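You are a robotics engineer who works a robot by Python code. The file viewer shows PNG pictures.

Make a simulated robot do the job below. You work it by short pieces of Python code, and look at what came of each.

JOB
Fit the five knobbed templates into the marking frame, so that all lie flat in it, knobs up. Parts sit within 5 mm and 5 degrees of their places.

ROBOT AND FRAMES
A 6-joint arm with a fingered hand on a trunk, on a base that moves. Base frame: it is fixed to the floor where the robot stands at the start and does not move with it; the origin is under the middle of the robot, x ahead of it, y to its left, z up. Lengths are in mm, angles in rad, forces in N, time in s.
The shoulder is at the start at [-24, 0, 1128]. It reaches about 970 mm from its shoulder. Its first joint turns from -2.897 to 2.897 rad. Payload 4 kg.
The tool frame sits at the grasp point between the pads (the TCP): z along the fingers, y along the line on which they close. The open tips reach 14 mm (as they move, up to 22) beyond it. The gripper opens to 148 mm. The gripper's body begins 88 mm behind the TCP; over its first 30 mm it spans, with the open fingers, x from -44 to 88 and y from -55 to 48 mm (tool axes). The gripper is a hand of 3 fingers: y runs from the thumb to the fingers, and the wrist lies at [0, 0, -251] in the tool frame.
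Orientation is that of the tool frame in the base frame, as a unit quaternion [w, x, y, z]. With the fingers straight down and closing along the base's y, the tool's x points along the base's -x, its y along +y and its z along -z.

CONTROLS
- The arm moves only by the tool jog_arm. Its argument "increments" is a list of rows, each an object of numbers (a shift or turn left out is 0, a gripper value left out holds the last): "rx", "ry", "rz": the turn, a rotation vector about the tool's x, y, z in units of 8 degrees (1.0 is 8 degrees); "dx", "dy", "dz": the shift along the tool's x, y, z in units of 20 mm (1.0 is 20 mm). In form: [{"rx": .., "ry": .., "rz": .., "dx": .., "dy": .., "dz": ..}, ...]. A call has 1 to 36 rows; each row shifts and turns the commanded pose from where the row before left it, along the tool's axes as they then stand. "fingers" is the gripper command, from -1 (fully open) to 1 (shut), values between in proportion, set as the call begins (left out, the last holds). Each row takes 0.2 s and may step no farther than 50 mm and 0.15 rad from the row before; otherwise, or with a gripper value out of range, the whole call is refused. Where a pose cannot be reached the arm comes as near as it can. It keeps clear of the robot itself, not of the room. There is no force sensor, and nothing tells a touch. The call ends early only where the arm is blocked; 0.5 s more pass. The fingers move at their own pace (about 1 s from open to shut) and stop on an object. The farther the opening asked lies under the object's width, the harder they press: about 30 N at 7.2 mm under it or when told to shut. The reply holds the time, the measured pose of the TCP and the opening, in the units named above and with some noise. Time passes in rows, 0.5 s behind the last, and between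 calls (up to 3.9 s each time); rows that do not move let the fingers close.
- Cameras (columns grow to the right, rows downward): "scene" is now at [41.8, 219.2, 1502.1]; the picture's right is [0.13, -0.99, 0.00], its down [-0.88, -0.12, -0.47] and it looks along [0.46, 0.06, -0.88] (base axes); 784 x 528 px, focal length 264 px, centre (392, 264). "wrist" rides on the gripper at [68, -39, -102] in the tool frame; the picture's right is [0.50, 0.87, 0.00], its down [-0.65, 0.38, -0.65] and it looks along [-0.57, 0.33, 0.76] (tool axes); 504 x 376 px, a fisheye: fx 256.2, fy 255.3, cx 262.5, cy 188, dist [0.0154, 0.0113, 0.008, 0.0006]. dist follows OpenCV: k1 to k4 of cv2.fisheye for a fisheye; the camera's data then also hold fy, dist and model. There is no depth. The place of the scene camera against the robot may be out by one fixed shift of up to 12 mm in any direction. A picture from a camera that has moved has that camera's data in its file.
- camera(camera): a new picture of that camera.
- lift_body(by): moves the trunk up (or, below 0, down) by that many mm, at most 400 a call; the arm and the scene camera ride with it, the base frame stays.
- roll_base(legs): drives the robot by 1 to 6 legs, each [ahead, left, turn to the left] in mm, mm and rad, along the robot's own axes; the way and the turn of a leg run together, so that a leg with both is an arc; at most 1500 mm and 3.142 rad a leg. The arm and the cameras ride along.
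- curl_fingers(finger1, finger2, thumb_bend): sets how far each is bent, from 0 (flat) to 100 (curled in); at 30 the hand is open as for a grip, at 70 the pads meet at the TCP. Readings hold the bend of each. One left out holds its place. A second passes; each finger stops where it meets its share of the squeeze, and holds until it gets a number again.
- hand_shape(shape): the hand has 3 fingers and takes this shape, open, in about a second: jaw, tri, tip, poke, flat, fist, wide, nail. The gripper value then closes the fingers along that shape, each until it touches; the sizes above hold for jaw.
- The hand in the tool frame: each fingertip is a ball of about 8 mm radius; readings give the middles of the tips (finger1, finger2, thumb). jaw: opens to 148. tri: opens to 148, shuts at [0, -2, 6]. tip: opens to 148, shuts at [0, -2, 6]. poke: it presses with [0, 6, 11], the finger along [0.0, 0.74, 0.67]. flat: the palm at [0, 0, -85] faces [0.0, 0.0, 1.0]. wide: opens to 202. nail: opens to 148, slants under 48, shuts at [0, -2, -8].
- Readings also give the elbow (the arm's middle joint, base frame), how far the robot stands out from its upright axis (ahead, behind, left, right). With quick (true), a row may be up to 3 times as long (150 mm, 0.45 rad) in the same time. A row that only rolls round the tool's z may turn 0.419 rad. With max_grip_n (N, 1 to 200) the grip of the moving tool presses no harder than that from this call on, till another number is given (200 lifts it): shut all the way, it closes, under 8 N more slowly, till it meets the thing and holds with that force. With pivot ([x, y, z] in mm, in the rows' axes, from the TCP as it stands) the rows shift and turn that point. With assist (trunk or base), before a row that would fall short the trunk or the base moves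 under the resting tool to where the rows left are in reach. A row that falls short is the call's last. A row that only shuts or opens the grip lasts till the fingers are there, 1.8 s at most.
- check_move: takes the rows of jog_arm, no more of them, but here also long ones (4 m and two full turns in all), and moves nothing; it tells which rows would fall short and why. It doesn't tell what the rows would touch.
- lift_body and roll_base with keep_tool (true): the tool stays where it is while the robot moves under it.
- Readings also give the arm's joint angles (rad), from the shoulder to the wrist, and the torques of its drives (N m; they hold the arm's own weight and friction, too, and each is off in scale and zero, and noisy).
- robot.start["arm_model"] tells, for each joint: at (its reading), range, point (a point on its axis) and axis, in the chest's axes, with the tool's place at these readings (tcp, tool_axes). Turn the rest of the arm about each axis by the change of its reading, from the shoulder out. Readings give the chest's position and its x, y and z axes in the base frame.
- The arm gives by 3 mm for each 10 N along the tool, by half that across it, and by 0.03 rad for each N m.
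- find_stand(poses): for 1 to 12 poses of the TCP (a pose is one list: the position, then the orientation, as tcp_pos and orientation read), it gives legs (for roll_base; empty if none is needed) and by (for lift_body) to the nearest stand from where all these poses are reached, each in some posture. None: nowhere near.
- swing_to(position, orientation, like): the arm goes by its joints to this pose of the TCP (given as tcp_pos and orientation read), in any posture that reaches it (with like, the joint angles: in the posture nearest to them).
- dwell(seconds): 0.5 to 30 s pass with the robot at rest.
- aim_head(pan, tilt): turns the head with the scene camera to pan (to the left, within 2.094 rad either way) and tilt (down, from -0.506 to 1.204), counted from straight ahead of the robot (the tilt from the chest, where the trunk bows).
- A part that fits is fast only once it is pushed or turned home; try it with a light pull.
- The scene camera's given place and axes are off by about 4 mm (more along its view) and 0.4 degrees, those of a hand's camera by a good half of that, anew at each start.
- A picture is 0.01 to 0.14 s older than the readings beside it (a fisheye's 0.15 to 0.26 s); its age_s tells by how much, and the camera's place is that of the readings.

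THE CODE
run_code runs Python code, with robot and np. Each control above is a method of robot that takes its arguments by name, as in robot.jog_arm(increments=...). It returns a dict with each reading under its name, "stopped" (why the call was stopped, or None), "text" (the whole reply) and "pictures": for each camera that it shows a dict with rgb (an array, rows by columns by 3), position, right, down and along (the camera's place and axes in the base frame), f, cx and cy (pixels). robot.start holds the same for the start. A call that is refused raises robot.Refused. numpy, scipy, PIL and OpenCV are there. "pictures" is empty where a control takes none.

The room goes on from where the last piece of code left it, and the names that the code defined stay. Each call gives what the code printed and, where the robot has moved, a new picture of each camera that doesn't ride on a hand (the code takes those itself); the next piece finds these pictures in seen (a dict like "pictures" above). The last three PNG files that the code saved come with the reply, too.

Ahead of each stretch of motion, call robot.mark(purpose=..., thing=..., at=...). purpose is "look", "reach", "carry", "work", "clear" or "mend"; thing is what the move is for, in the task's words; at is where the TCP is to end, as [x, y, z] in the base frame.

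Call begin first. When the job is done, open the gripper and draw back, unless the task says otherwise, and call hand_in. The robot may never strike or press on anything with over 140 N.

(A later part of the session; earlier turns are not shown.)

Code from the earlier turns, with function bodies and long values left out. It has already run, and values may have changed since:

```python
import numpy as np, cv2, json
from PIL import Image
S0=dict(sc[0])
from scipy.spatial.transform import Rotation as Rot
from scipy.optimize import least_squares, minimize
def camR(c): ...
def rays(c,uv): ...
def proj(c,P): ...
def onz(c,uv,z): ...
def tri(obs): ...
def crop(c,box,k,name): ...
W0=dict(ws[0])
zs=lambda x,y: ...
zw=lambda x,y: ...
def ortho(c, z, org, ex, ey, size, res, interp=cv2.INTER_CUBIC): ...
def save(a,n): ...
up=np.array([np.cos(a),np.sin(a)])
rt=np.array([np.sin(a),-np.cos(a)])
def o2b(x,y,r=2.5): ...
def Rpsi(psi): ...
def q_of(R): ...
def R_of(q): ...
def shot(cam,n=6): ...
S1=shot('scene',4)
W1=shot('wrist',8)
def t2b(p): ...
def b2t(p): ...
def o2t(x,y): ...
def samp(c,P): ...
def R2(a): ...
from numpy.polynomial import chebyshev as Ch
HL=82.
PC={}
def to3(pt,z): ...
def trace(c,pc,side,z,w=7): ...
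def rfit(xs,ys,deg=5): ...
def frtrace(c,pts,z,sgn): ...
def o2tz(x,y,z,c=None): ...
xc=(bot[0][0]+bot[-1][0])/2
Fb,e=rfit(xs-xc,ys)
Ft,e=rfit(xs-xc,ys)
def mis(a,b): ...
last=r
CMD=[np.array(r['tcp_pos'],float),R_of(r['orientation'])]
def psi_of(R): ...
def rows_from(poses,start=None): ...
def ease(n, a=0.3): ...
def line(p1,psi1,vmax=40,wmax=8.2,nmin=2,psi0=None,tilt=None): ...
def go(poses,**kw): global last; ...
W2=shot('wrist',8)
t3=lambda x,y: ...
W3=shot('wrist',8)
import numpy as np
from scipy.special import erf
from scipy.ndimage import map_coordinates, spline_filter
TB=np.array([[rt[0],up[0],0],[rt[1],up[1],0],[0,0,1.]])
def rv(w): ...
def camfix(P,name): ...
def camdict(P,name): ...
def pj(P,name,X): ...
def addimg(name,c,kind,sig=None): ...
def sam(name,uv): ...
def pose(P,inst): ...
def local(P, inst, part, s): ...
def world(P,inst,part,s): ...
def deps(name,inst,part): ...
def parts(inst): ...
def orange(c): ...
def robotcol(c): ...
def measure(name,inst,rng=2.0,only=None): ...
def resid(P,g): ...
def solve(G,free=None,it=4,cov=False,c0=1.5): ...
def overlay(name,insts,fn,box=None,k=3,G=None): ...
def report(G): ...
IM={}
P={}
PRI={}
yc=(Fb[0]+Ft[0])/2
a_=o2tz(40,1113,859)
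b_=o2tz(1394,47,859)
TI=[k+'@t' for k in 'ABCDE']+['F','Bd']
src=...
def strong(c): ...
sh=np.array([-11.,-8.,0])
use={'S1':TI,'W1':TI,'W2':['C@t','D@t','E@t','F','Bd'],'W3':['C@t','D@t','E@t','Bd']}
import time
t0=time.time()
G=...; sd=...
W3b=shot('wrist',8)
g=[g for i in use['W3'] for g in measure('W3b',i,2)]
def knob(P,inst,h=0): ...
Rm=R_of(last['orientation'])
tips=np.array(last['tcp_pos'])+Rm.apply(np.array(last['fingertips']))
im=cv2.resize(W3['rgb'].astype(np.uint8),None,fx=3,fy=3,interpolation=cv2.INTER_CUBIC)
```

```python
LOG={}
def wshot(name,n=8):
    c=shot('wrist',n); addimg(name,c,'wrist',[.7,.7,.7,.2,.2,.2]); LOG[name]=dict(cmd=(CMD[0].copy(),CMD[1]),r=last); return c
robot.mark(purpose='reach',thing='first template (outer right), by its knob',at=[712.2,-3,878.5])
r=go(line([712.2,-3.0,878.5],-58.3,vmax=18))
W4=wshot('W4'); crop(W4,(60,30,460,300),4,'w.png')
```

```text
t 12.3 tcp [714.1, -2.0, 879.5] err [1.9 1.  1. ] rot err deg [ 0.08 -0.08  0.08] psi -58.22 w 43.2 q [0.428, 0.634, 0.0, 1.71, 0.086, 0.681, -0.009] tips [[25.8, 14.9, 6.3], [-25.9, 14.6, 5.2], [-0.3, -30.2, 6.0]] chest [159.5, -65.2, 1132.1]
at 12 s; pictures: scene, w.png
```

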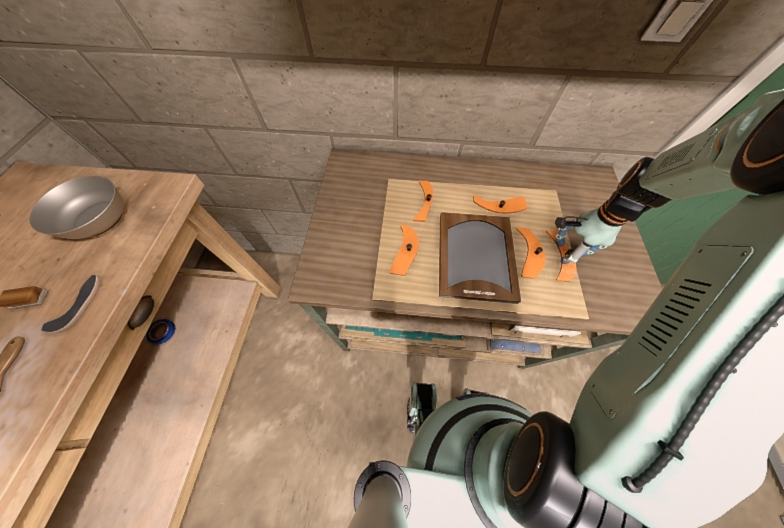

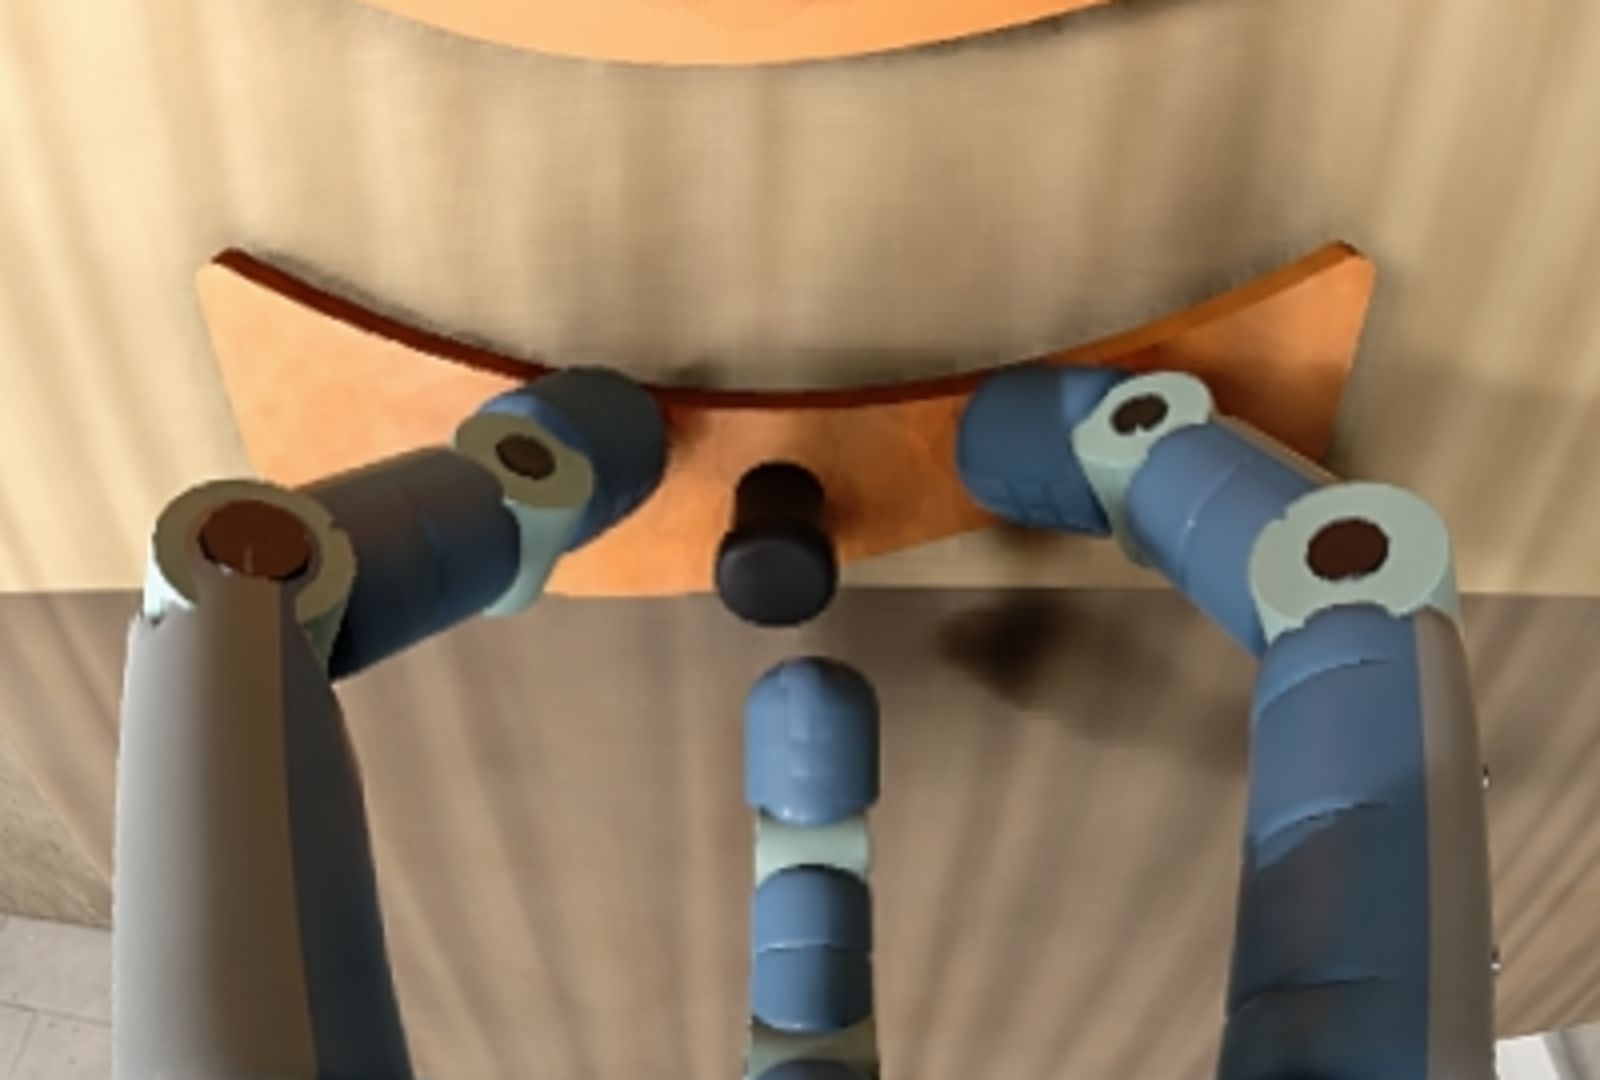

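```python
def fitimg(name,insts,rngs=(6,3,1.5),free=None):
    for rng in rngs:
        g=[g for i in insts for g in measure(name,i,rng)]; solve(g,free=free or (lambda k:k=='img:'+name))
    report(g); return g
GG={n_:[g for g in G if g[0]==n_] for n_ in use}
use['W4']=['D@t','E@t','Bd']
GG['W4']=fitimg('W4',use['W4'])
allG=lambda:[g for v in GG.values() for g in v]
sd=solve(allG(),cov=True)
for k in('cam:wrist','img:W1','img:W2','img:W3','img:W4','zb','t','L','W','knob','zf'): print(k,P[k],sd[k])
def toolpose(name):
    # tool pose implied by the fitted picture pose
    c=IM[name]; n=P['img:'+name]; r=LOG[name]['r']; R0=c['R0']
    dR=R0@rv(n[3:])@R0.T; p=c['position']+R0@n[:3]+dR@(np.array(r['tcp_pos'])-c['position'])
    return p,Rot.from_matrix(dR)*R_of(r['orientation'])
tp,tR=toolpose('W4'); print(tp,tR.inv().apply(knob(P,'E@t')-tp),knob(P,'E@t'))
def showtips(name,fn,box=(150,100,380,260),k=6):
    tp,tR=toolpose(name); c=camdict(P,name)
    im=cv2.resize(np.clip(c['rgb'][box[1]:box[3],box[0]:box[2]],0,255).astype(np.uint8),None,fx=k,fy=k,interpolation=cv2.INTER_CUBIC)
    for t_ in tp+tR.apply(np.array(LOG[name]['r']['fingertips'])):
        v=t_-c['position']; v/=np.linalg.norm(v); a=np.cross(v,[0,0,1]); a/=np.linalg.norm(a); b=np.cross(v,a)
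        th=np.linspace(0,2*np.pi,40)[:,None]; u=proj(c,t_+8*(a*np.cos(th)+b*np.sin(th)))
        cv2.polylines(im,[(((u-box[:2])*k-.5)*16).astype(np.int32)],True,(0,255,255),1,cv2.LINE_AA,4)
    Image.fromarray(im).save(fn)
showtips('W4','a.png'); overlay('W4',use['W4'],'b.png',(90,30,420,200),5,GG['W4'])
```

```text
{'W4': (141, 0.17)}
cam:wrist [ 1.11 -1.24 -2.24  0.07 -0.05 -0.18] [0.72 1.69 1.95 0.1  0.16 0.17]
img:W1 [ 0.32  0.26  0.9   0.   -0.14  0.27] [0.55 0.54 0.52 0.1  0.1  0.09]
img:W2 [-1.3  -0.22 -1.37  0.1   0.33 -0.45] [0.44 0.45 0.41 0.1  0.09 0.09]
img:W3 [ 0.42 -0.31  0.21 -0.03 -0.06 -0.01] [0.45 0.45 0.42 0.12 0.1  0.09]
img:W4 [ 0.85  0.21  0.19 -0.16 -0.22  0.2 ] [0.47 0.5  0.46 0.14 0.11 0.09]
zb [856.04] [2.61]
t [4.93] [0.21]
L [160.64] [0.53]
W [161.08] [0.54]
knob [ 7.9   6.13 19.24] [0.08 0.13 0.29]
zf [869.   874.38] [7.97 2.6 ]
[714.72  -2.29 879.71] [-0.54 -4.94 18.73] [709.84  -2.98 860.97]
at 12 s; pictures: a.png, b.png
```

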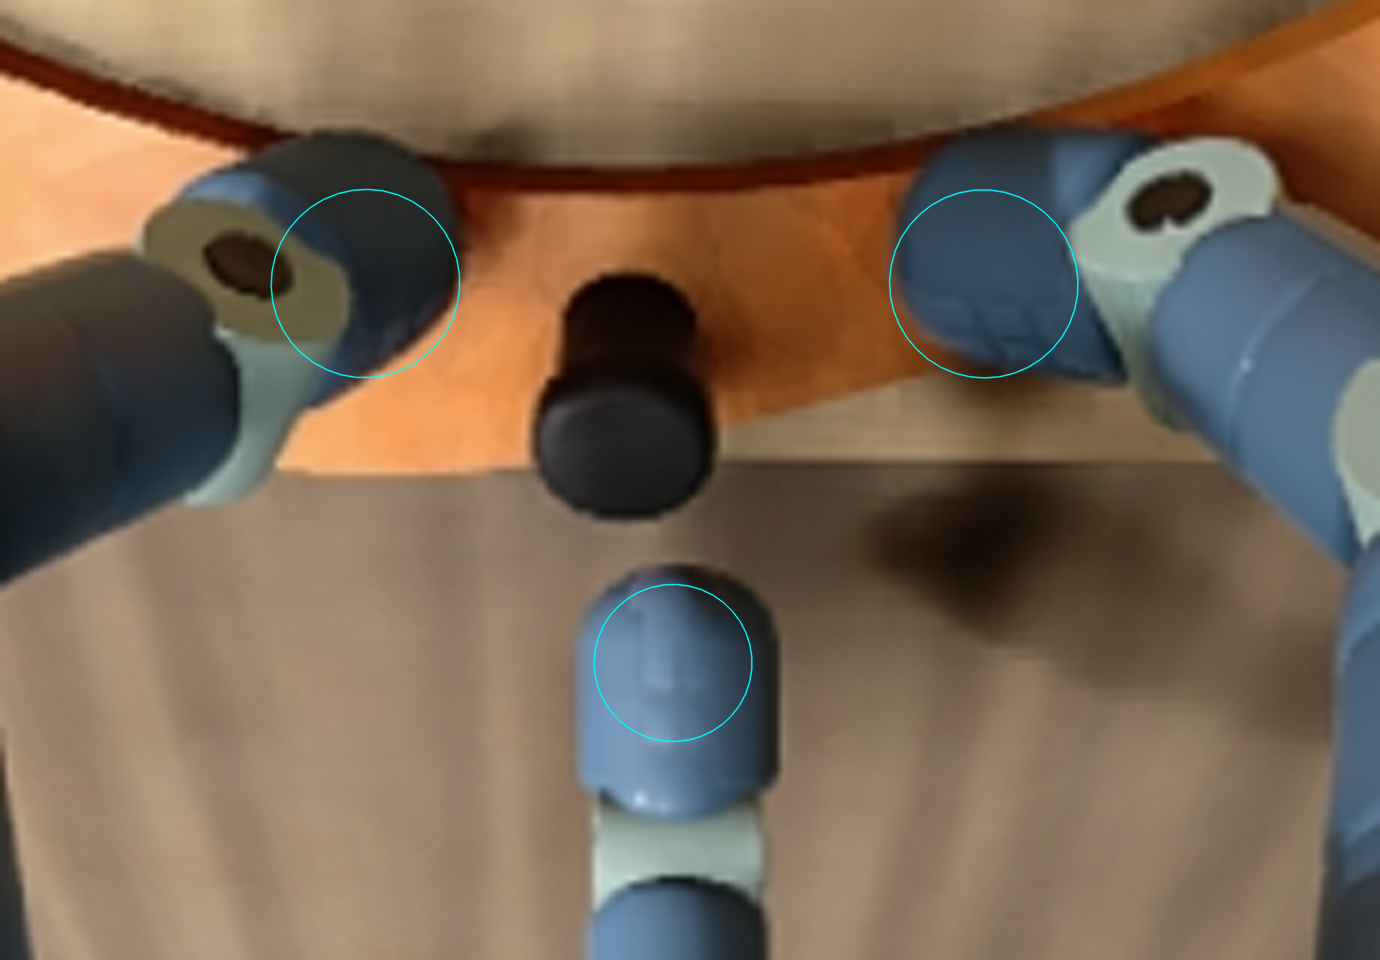

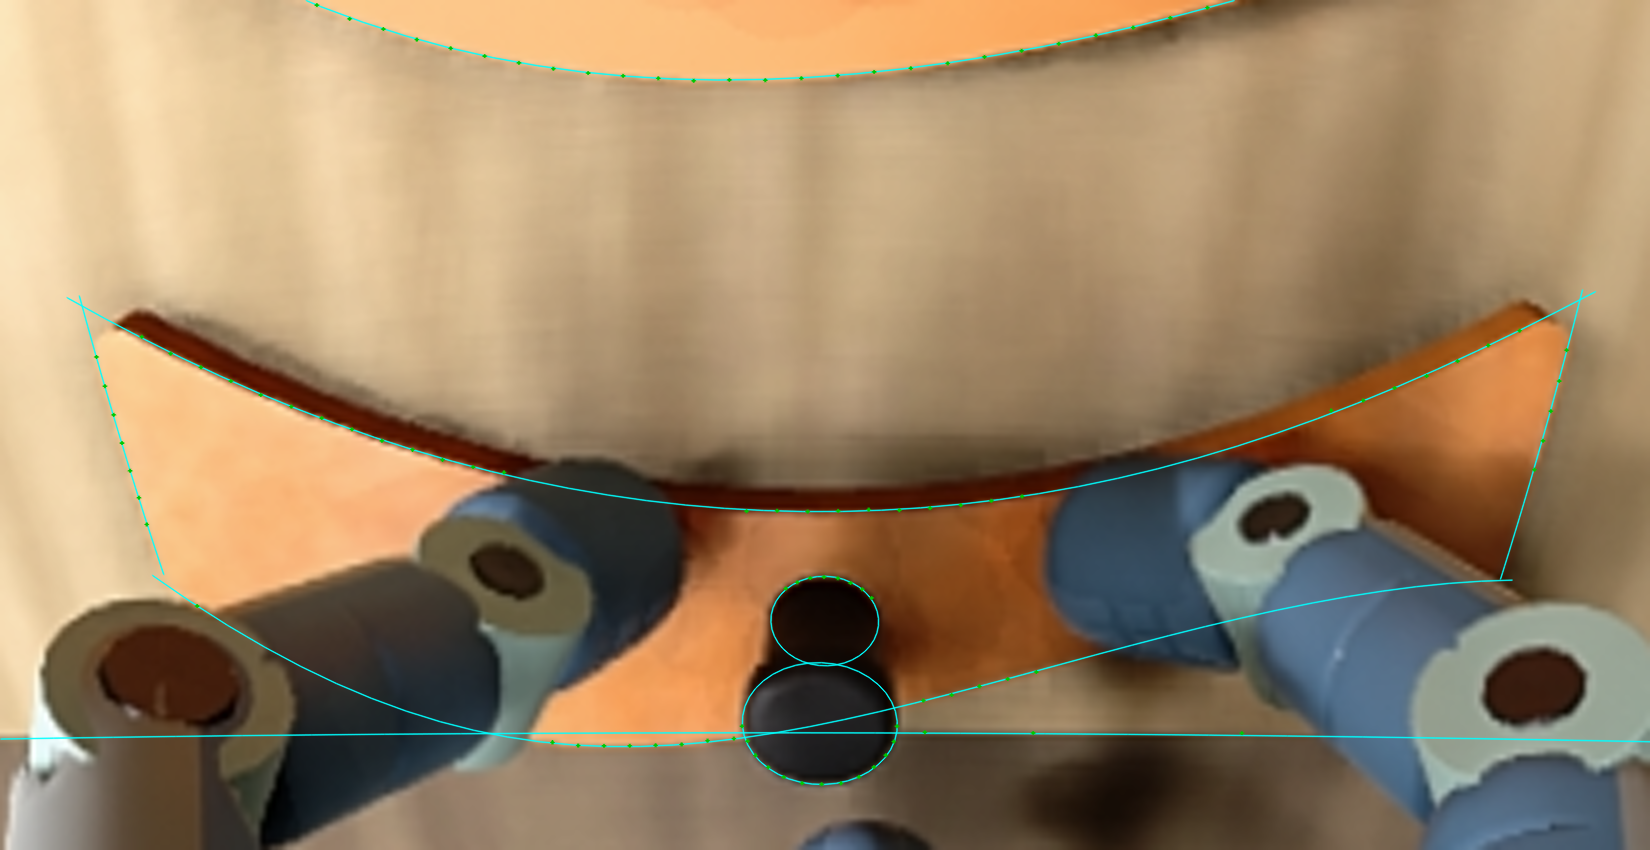

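```python
def nudge(d,dpsi=0,n=2,tilt=None,**kw):
    R=CMD[1]; p=CMD[0].copy(); s=ease(n)
    w=np.radians(np.r_[tilt if tilt is not None else [0,0],dpsi])
    return go([(p+np.array(d)*u,Rot.from_rotvec(w*u)*R) for u in s],**kw)
d=knob(P,'E@t')-tp; d[2]=0
r=nudge(d,n=2)
r=go([(CMD[0].copy(),CMD[1])],fingers=1,max_grip_n=15)
print(r['bend'])
W5=wshot('W5'); crop(W5,(60,30,460,300),4,'w.png')
```

```text
t 12.9 tcp [708.6, -1.2, 879.3] err [1.3 2.5 0.8] rot err deg [0.08 0.08 0.08] psi -58.22 w 43.5 q [0.428, 0.625, 0.0, 1.728, 0.086, 0.672, -0.009] tips [[25.8, 14.9, 6.3], [-25.9, 14.6, 5.2], [-0.3, -30.2, 6.0]] chest [159.6, -65.3, 1132.1]
t 14.6 tcp [708.7, -1.1, 879.1] err [1.4 2.6 0.6] rot err deg [0.08 0.08 0.08] psi -58.22 w 10.8 q [0.428, 0.625, 0.0, 1.728, 0.086, 0.672, -0.009] tips [[8.4, 6.2, 4.8], [-12.3, 6.9, 4.9], [-0.2, -12.6, 5.8]] chest [159.7, -65.3, 1132.1]
[68.0, 67.0, 67.0]
at 15 s; pictures: scene, w.png
```

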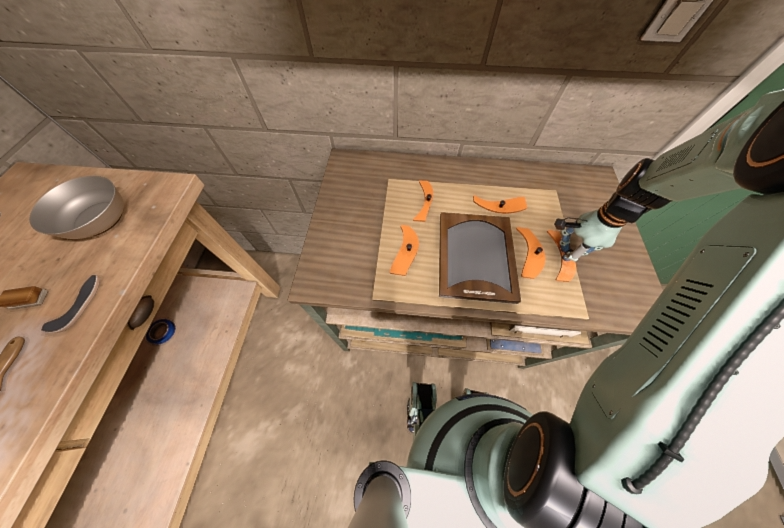

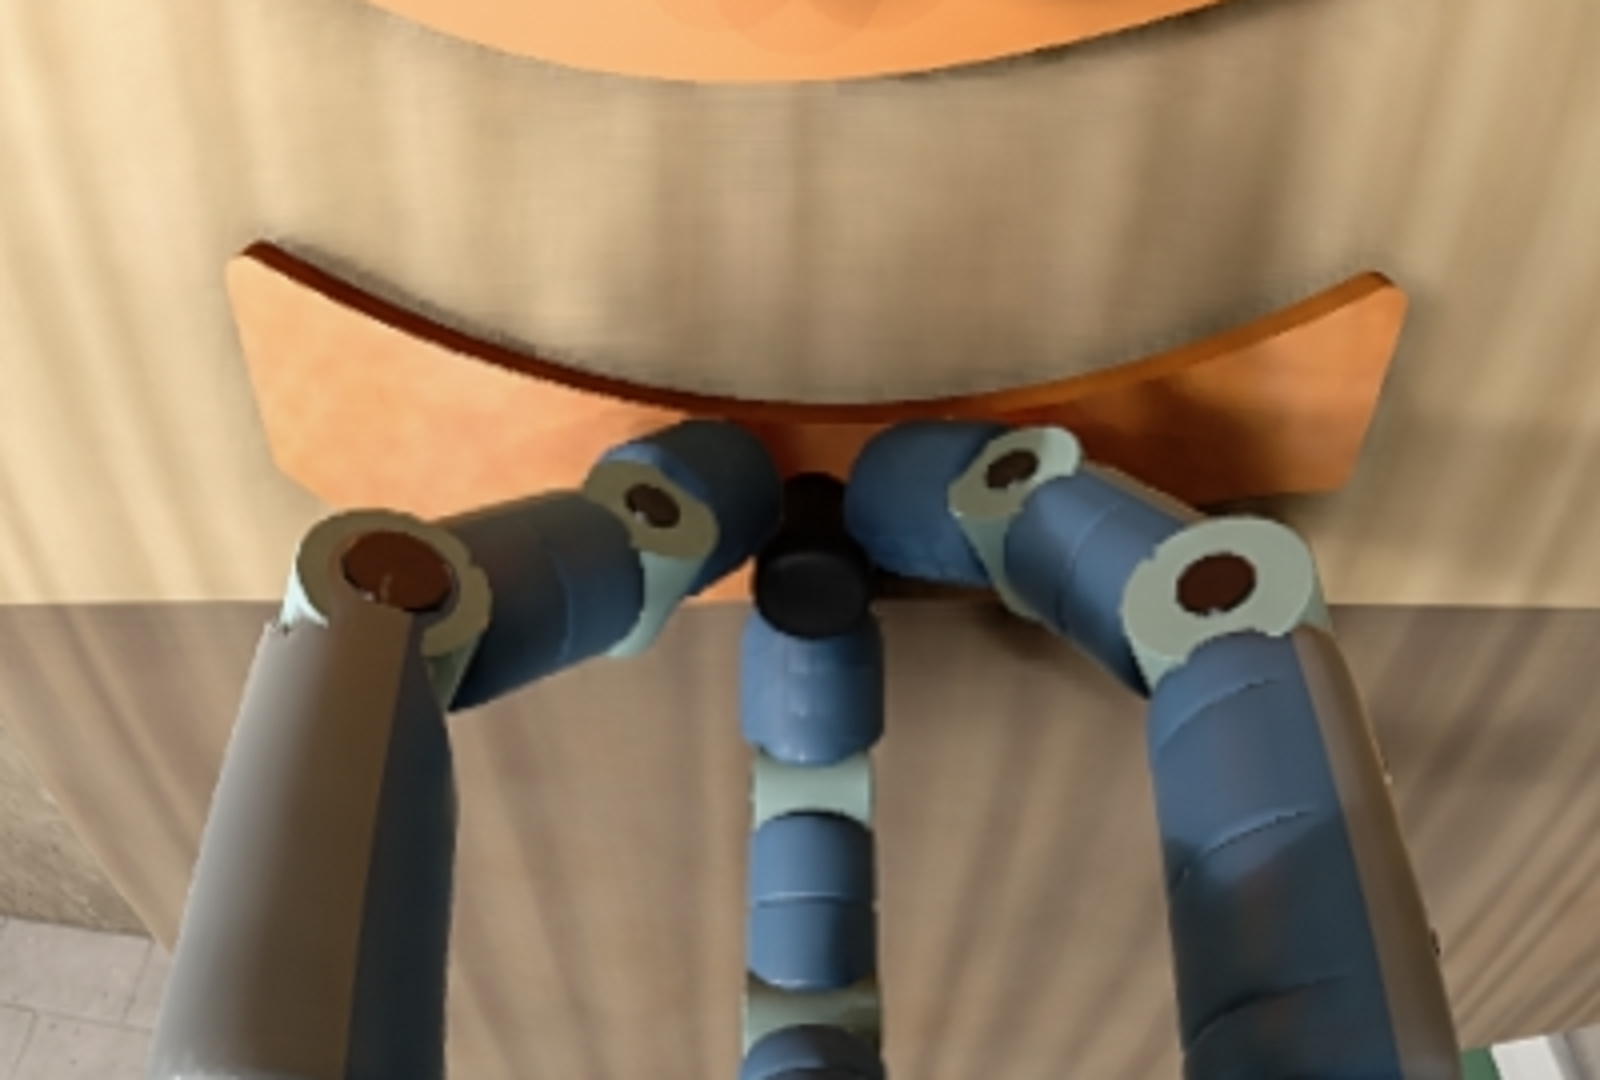

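```python
def mk6(inst,p,R):
    w=Rot.from_matrix(R).as_euler('zxy',degrees=True)  # extrinsic z, then x, y
    P['pose:'+inst]=np.r_[p,w[1],w[2],w[0]]
    PRI['pose:'+inst]=(P['pose:'+inst].copy(),np.array([10,10,5,4,4,10.]))
def fitheld(name,inst,statics,rngs=(6,4,2,1.5)):
    for rng in rngs:
        g=[g for i in statics+[inst] for g in measure(name,i,rng)]
        sd=solve(g,free=lambda k:k in('img:'+name,'pose:'+inst),cov=True)
    report(g); print(inst,P['pose:'+inst],'+-',sd['pose:'+inst],'img',P['img:'+name]); return g
def inhand(name,inst):
    tp,tR=toolpose(name); p,R=pose(P,inst); return tR.inv().apply(TB@p-tp),tR.inv().as_matrix()@TB@R
mk6('E@h5',*pose(P,'E@t'))
g=fitheld('W5','E@h5',['D@t','Bd']); GG['W5']=g
print(P['pose:E@t']); print(toolpose('W5')[0],inhand('W5','E@h5'))
overlay('W5',['E@h5','D@t','Bd'],'b.png',(90,30,430,200),5,g)
```

```text
{'W5': (120, 0.2)}
E@h5 [372.24 604.52 861.49   1.07   0.49 -88.16] +- [0.17 0.22 0.35 0.23 0.38 0.15] img [-0.75 -0.94 -0.14 -0.   -0.23  0.16]
[373.43 603.65 -89.96]
[707.23  -1.07 878.6 ] (array([-0.54,  2.73, 17.1 ]), array([[-0.53, -0.85, -0.02],
       [-0.85,  0.53, -0.01],
       [ 0.02,  0.01, -1.  ]]))
at 15 s; pictures: b.png
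```

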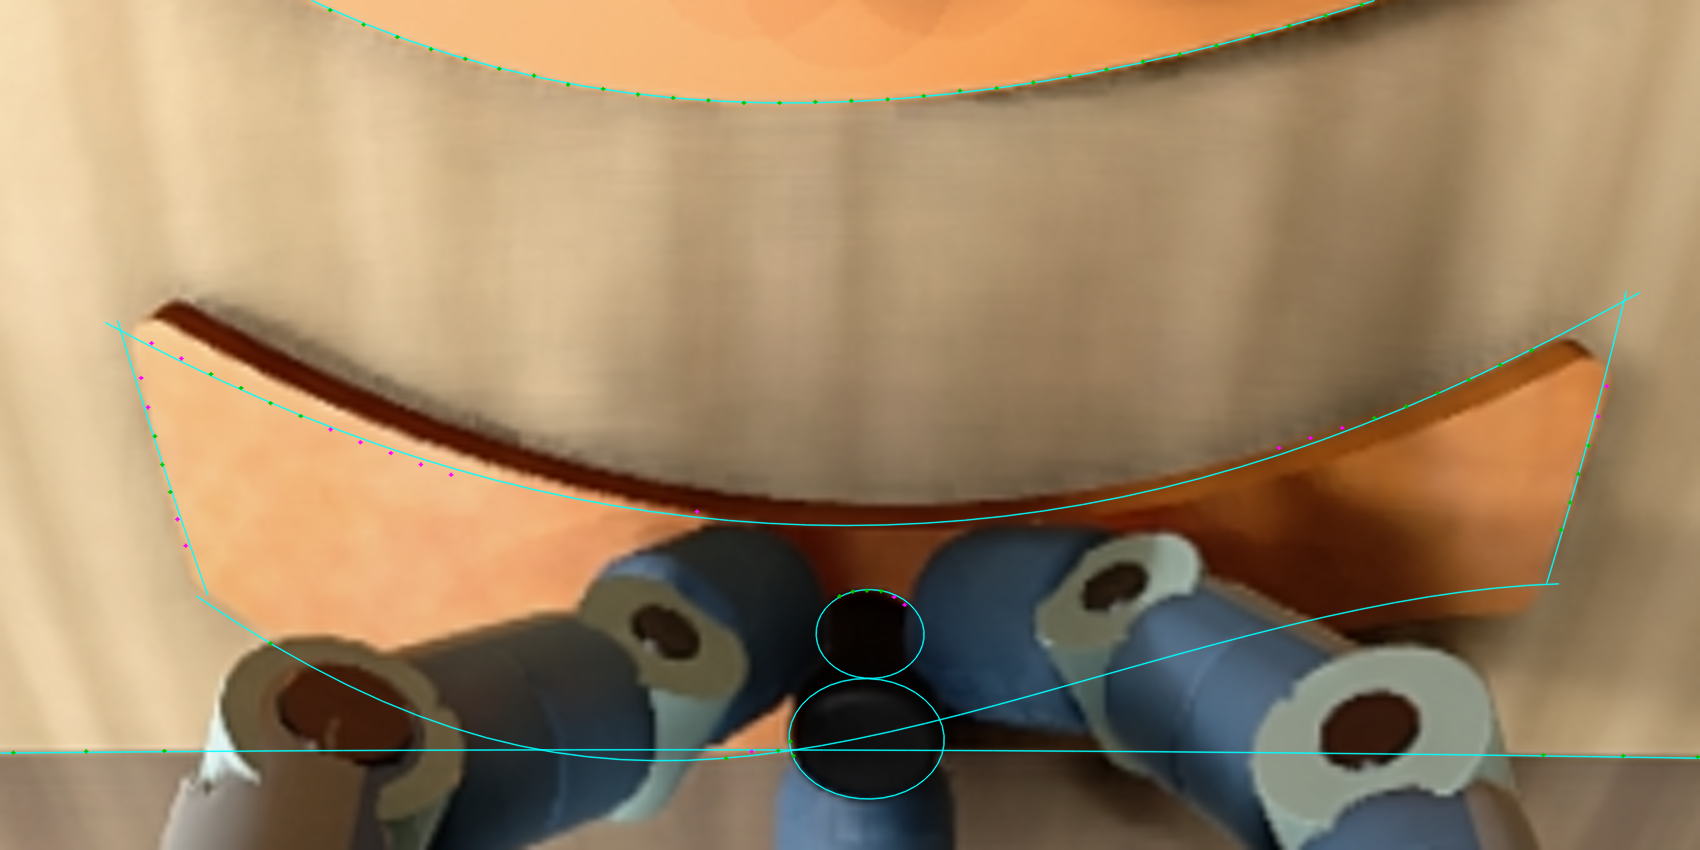

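```python
src=src.replace("            good&=~robotcol(cb)\n","""            good&=~robotcol(cb)
            if w[i]>2 and inst not in('F','Bd') and part not in('head','stem'):
                cs_=co[:,1]; good&=(cs_[:,0]<ci[:,0]*0.93)&(cs_[:,2]<0.42*cs_[:,0]+5)
""").replace("def orange(c): return (c[...,0]>120)","def orange(c): return (c[...,0]>80)").replace("(c[...,1]>0.40*c[...,0])","(c[...,1]>0.28*c[...,0])")
exec(src)
def score(g): return sum((1/(1+(resid(P,x)/1.0)**2)).sum() for x in g)
def fitheld(name,inst,statics,starts=((0,0,0),(0,0,2),(0,0,-2),(0,0,4),(0,0,-4))):
    if statics: fitimg(name,statics,(5,3,1.5))
    v0=P['pose:'+inst].copy(); best=None
    for s in starts:
        P['pose:'+inst]=v0.copy(); P['pose:'+inst][[0,1,5]]+=s
        for rng in(4,2.5,1.5):
            g=measure(name,inst,rng); solve(g,free=lambda k:k=='pose:'+inst)
        sc=score(g)
        if best is None or sc>best[0]: best=(sc,P['pose:'+inst].copy())
    P['pose:'+inst]=best[1]
    g=[g for i in statics+[inst] for g in measure(name,i,1.5)]
    sd=solve(g,free=lambda k:k in('img:'+name,'pose:'+inst),cov=True)
    report(g); print(inst,P['pose:'+inst],'+-',sd['pose:'+inst],'score %.0f'%best[0],'img',P['img:'+name]); return g
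mk6('E@h5',*pose(P,'E@t'))
g=fitheld('W5','E@h5',['D@t','Bd']); GG['W5']=g
print(P['pose:E@t']); print(toolpose('W5')[0],inhand('W5','E@h5'))
overlay('W5',['E@h5','D@t','Bd'],'b.png',(90,30,430,200),5,g)
```

```text
{'W5': (74, 0.14)}
{'W5': (134, 0.12)}
E@h5 [372.4  604.22 861.53  -0.14   0.41 -91.51] +- [0.14 0.21 0.32 0.19 0.32 0.13] score 50 img [-0.75 -0.93 -0.14 -0.   -0.23  0.16]
[373.43 603.65 -89.96]
[707.23  -1.07 878.6 ] (array([-0.83,  2.54, 17.06]), array([[-0.48, -0.88, -0.  ],
       [-0.88,  0.48,  0.  ],
       [-0.  ,  0.01, -1.  ]]))
at 15 s; pictures: b.png
```

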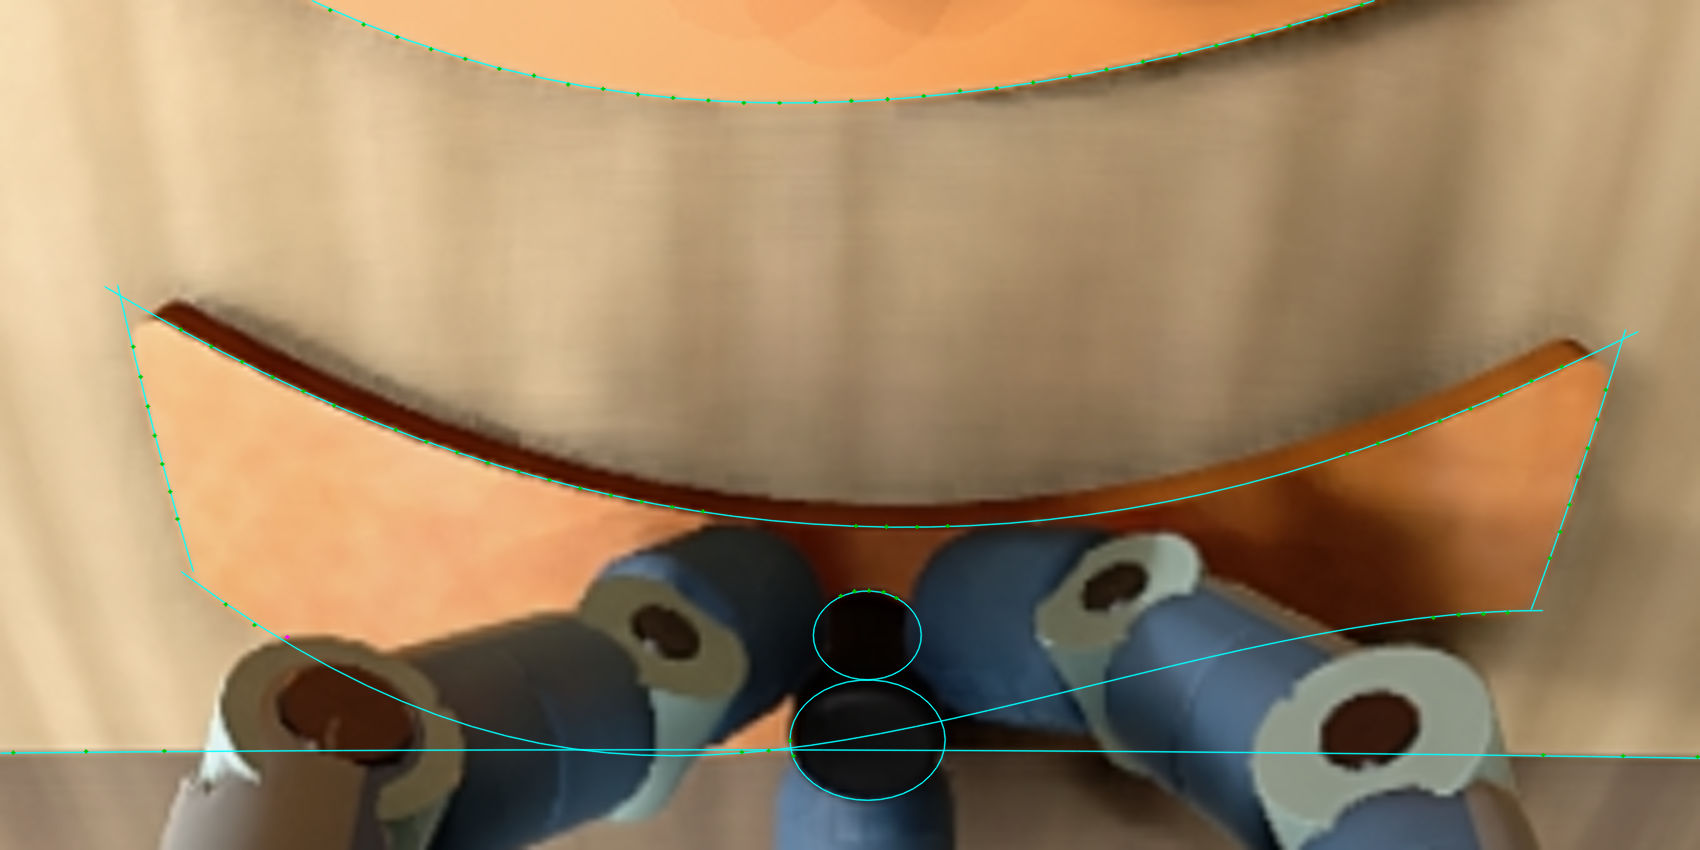

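```python
def path(wps,vmax=36,wmax=7.8,rad=18,a=0.25,tilt=None,psi0=None):
    p0,R0=CMD; psi0=psi_of(R0) if psi0 is None else psi0
    e0=(R0*Rpsi(psi0).inv()).as_rotvec(); e1=np.zeros(3) if tilt is None else np.radians(np.r_[tilt,0])
    W=np.array([np.r_[p0,psi0]]+[np.array(w,float) for w in wps]); pts=[W[0]]
    for i in range(1,len(W)-1):
        l0=np.linalg.norm((W[i]-W[i-1])[:3]); l1=np.linalg.norm((W[i+1]-W[i])[:3])
        A=W[i]+(W[i-1]-W[i])*min(.5,rad/l0); B=W[i]+(W[i+1]-W[i])*min(.5,2*rad/l1)
        for t in np.linspace(0,1,9): pts.append((1-t)**2*A+2*t*(1-t)*W[i]+t*t*B)
    pts.append(W[-1]); pts=np.array(pts); d=np.diff(pts,axis=0)
    c=np.r_[0,np.cumsum(np.maximum(np.linalg.norm(d[:,:3]*[1,1,1.6],axis=1)/vmax,np.abs(d[:,3])/wmax)+1e-9)]
    for n in range(2,80):
        s=ease(n,a)
        if np.diff(np.r_[0,s]).max()*c[-1]<=1: break
    q=np.stack([np.interp(s*c[-1],c,pts[:,k]) for k in range(4)],1)
    return [(v[:3],Rot.from_rotvec(e0+(e1-e0)*u)*Rpsi(v[3])) for v,u in zip(q,s)]
def curve(P,inst,part,s):
    return world(P,inst,part,s)[0]
def seat(k,below,gap):
    # pose (table coords) of piece k with its near edge 'gap' from the edge below, centred between the frame's sides
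    F=P['pose:F']; s=np.linspace(-.9,.9,31)
    Q=curve(P,*below,s)[:,:2]
    def f(v):
        l=(Q-v[:2])@R2(np.radians(v[2])); g=Ch.chebval(l[:,0]/HL,Ch.chebder(P[k+'lo']))/HL
        e=(Ch.chebval(l[:,0]/HL,P[k+'lo'])-l[:,1]-gap)
        return np.r_[e,10*((v[:2]-F[:2])@R2(np.radians(F[2])))[0]]
    v=least_squares(f,[F[0],Q[:,1].mean()+30,F[2]]); return v.x,v.fun[:-1].std()
def tool_for(v,ztop,ih):
    Rp=TB@rv([0,0,v[2]]); Rt=Rp@ih[1].T; return TB@np.r_[v[:2],ztop]-Rt@ih[0],Rot.from_matrix(Rt)
v,e=seat('E',('F','lo'),0.8); print(v,e)
ih=inhand('W5','E@h5'); pt,Rt=tool_for(v,874.4+5+12,ih); print(pt,psi_of(Rt))
off=np.array([.5,1.5,.5])
ps=path([np.r_[CMD[0][:2],925,-58.3],np.r_[pt[:2]-off[:2],925,psi_of(Rt)],np.r_[pt-off,psi_of(Rt)]],rad=12)
for p_,R_ in ps: print(p_,round(psi_of(R_),1))
print(robot.check_move(increments=rows_from(ps))['text'])
```

```text
[123.23 513.42   0.09] 0.12773178110991273
[501.4  160.55 908.44] 33.11612614269853
[707.32  -3.7  882.2 ] -58.3
[707.32  -3.7  892.87] -58.3
[707.32  -3.7  909.21] -58.3
[697.99   3.66 923.88] -54.2
[681.29  16.82 925.  ] -46.8
[664.59  29.99 925.  ] -39.4
[647.89  43.16 925.  ] -32.0
[631.19  56.32 925.  ] -24.6
[614.49  69.49 925.  ] -17.2
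[597.79  82.66 925.  ] -9.8
[581.09  95.82 925.  ] -2.4
[564.39 108.99 925.  ] 5.0
[547.69 122.16 925.  ] 12.4
[530.99 135.32 925.  ] 19.8
[515.3  147.69 925.  ] 26.7
[502.58 157.72 922.08] 32.4
[500.9  159.05 911.65] 33.1
[500.9  159.05 907.94] 33.1
every row is in reach
fingertips at the last pose, as now bent (base frame): [[493.0, 166.0, 904.0], [513.0, 168.0, 904.0], [503.0, 148.0, 903.0]]
at 15 s; pictures: scene
```

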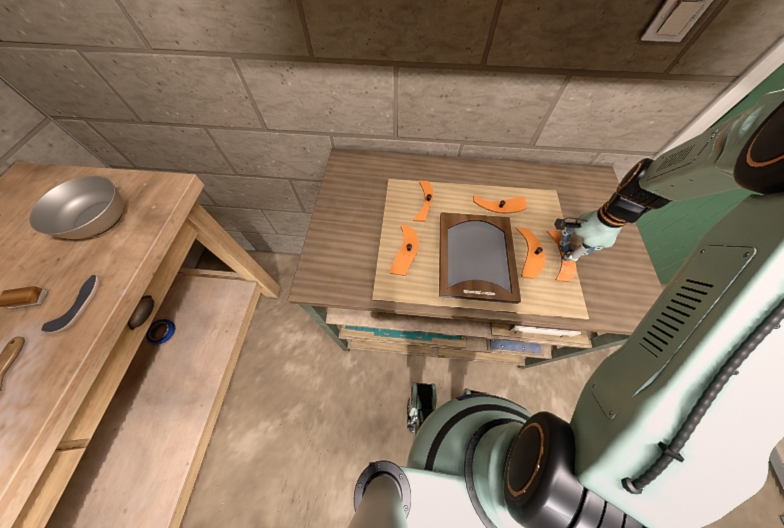

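```python
robot.mark(purpose='carry',thing='first template into the near end of the marking frame',at=[501,160,891])
r=go(ps)
W6=wshot('W6'); crop(W6,(0,0,504,376),3,'w.png')
def from_hand(name,inst,ih):
    tp,tR=toolpose(name); mk6(inst,TB.T@(tp+tR.apply(ih[0])),TB.T@tR.as_matrix()@ih[1])
fitimg('W6',['F','Bd'],(6,3,1.5)); from_hand('W6','E@h6',ih)
g=fitheld('W6','E@h6',['F','Bd']); GG['W6']=g
print(inhand('W6','E@h6'))
overlay('W6',['E@h6','F','Bd'],'b.png',(60,20,460,290),4,g)
```

```text
t 18.6 tcp [502.5, 160.5, 909.2] err [1.6 1.5 1.3] rot err deg [ 0.46  0.01 -0.14] psi 32.98 w 10.4 q [-0.068, 0.304, 0.0, 2.25, -0.007, 0.456, -1.037] tips [[8.4, 6.2, 4.8], [-11.0, 6.0, 5.1], [-0.5, -11.0, 4.4]] chest [159.7, -65.2, 1132.1]
{'W6': (156, 0.3)}
{'W6': (161, 0.27)}
{'W6': (202, 0.23)}
E@h6 [124.43 514.21 892.33   0.77   2.06   0.87] +- [0.19 0.15 0.24 0.35 0.16 0.12] score 32 img [ 0.12  1.52  0.57 -0.06 -0.07  0.08]
(array([ 0.4 ,  1.09, 17.54]), array([[-0.49, -0.87, -0.01],
       [-0.87,  0.49, -0.03],
       [ 0.03, -0.01, -1.  ]]))
at 19 s; pictures: scene, w.png, b.png
```

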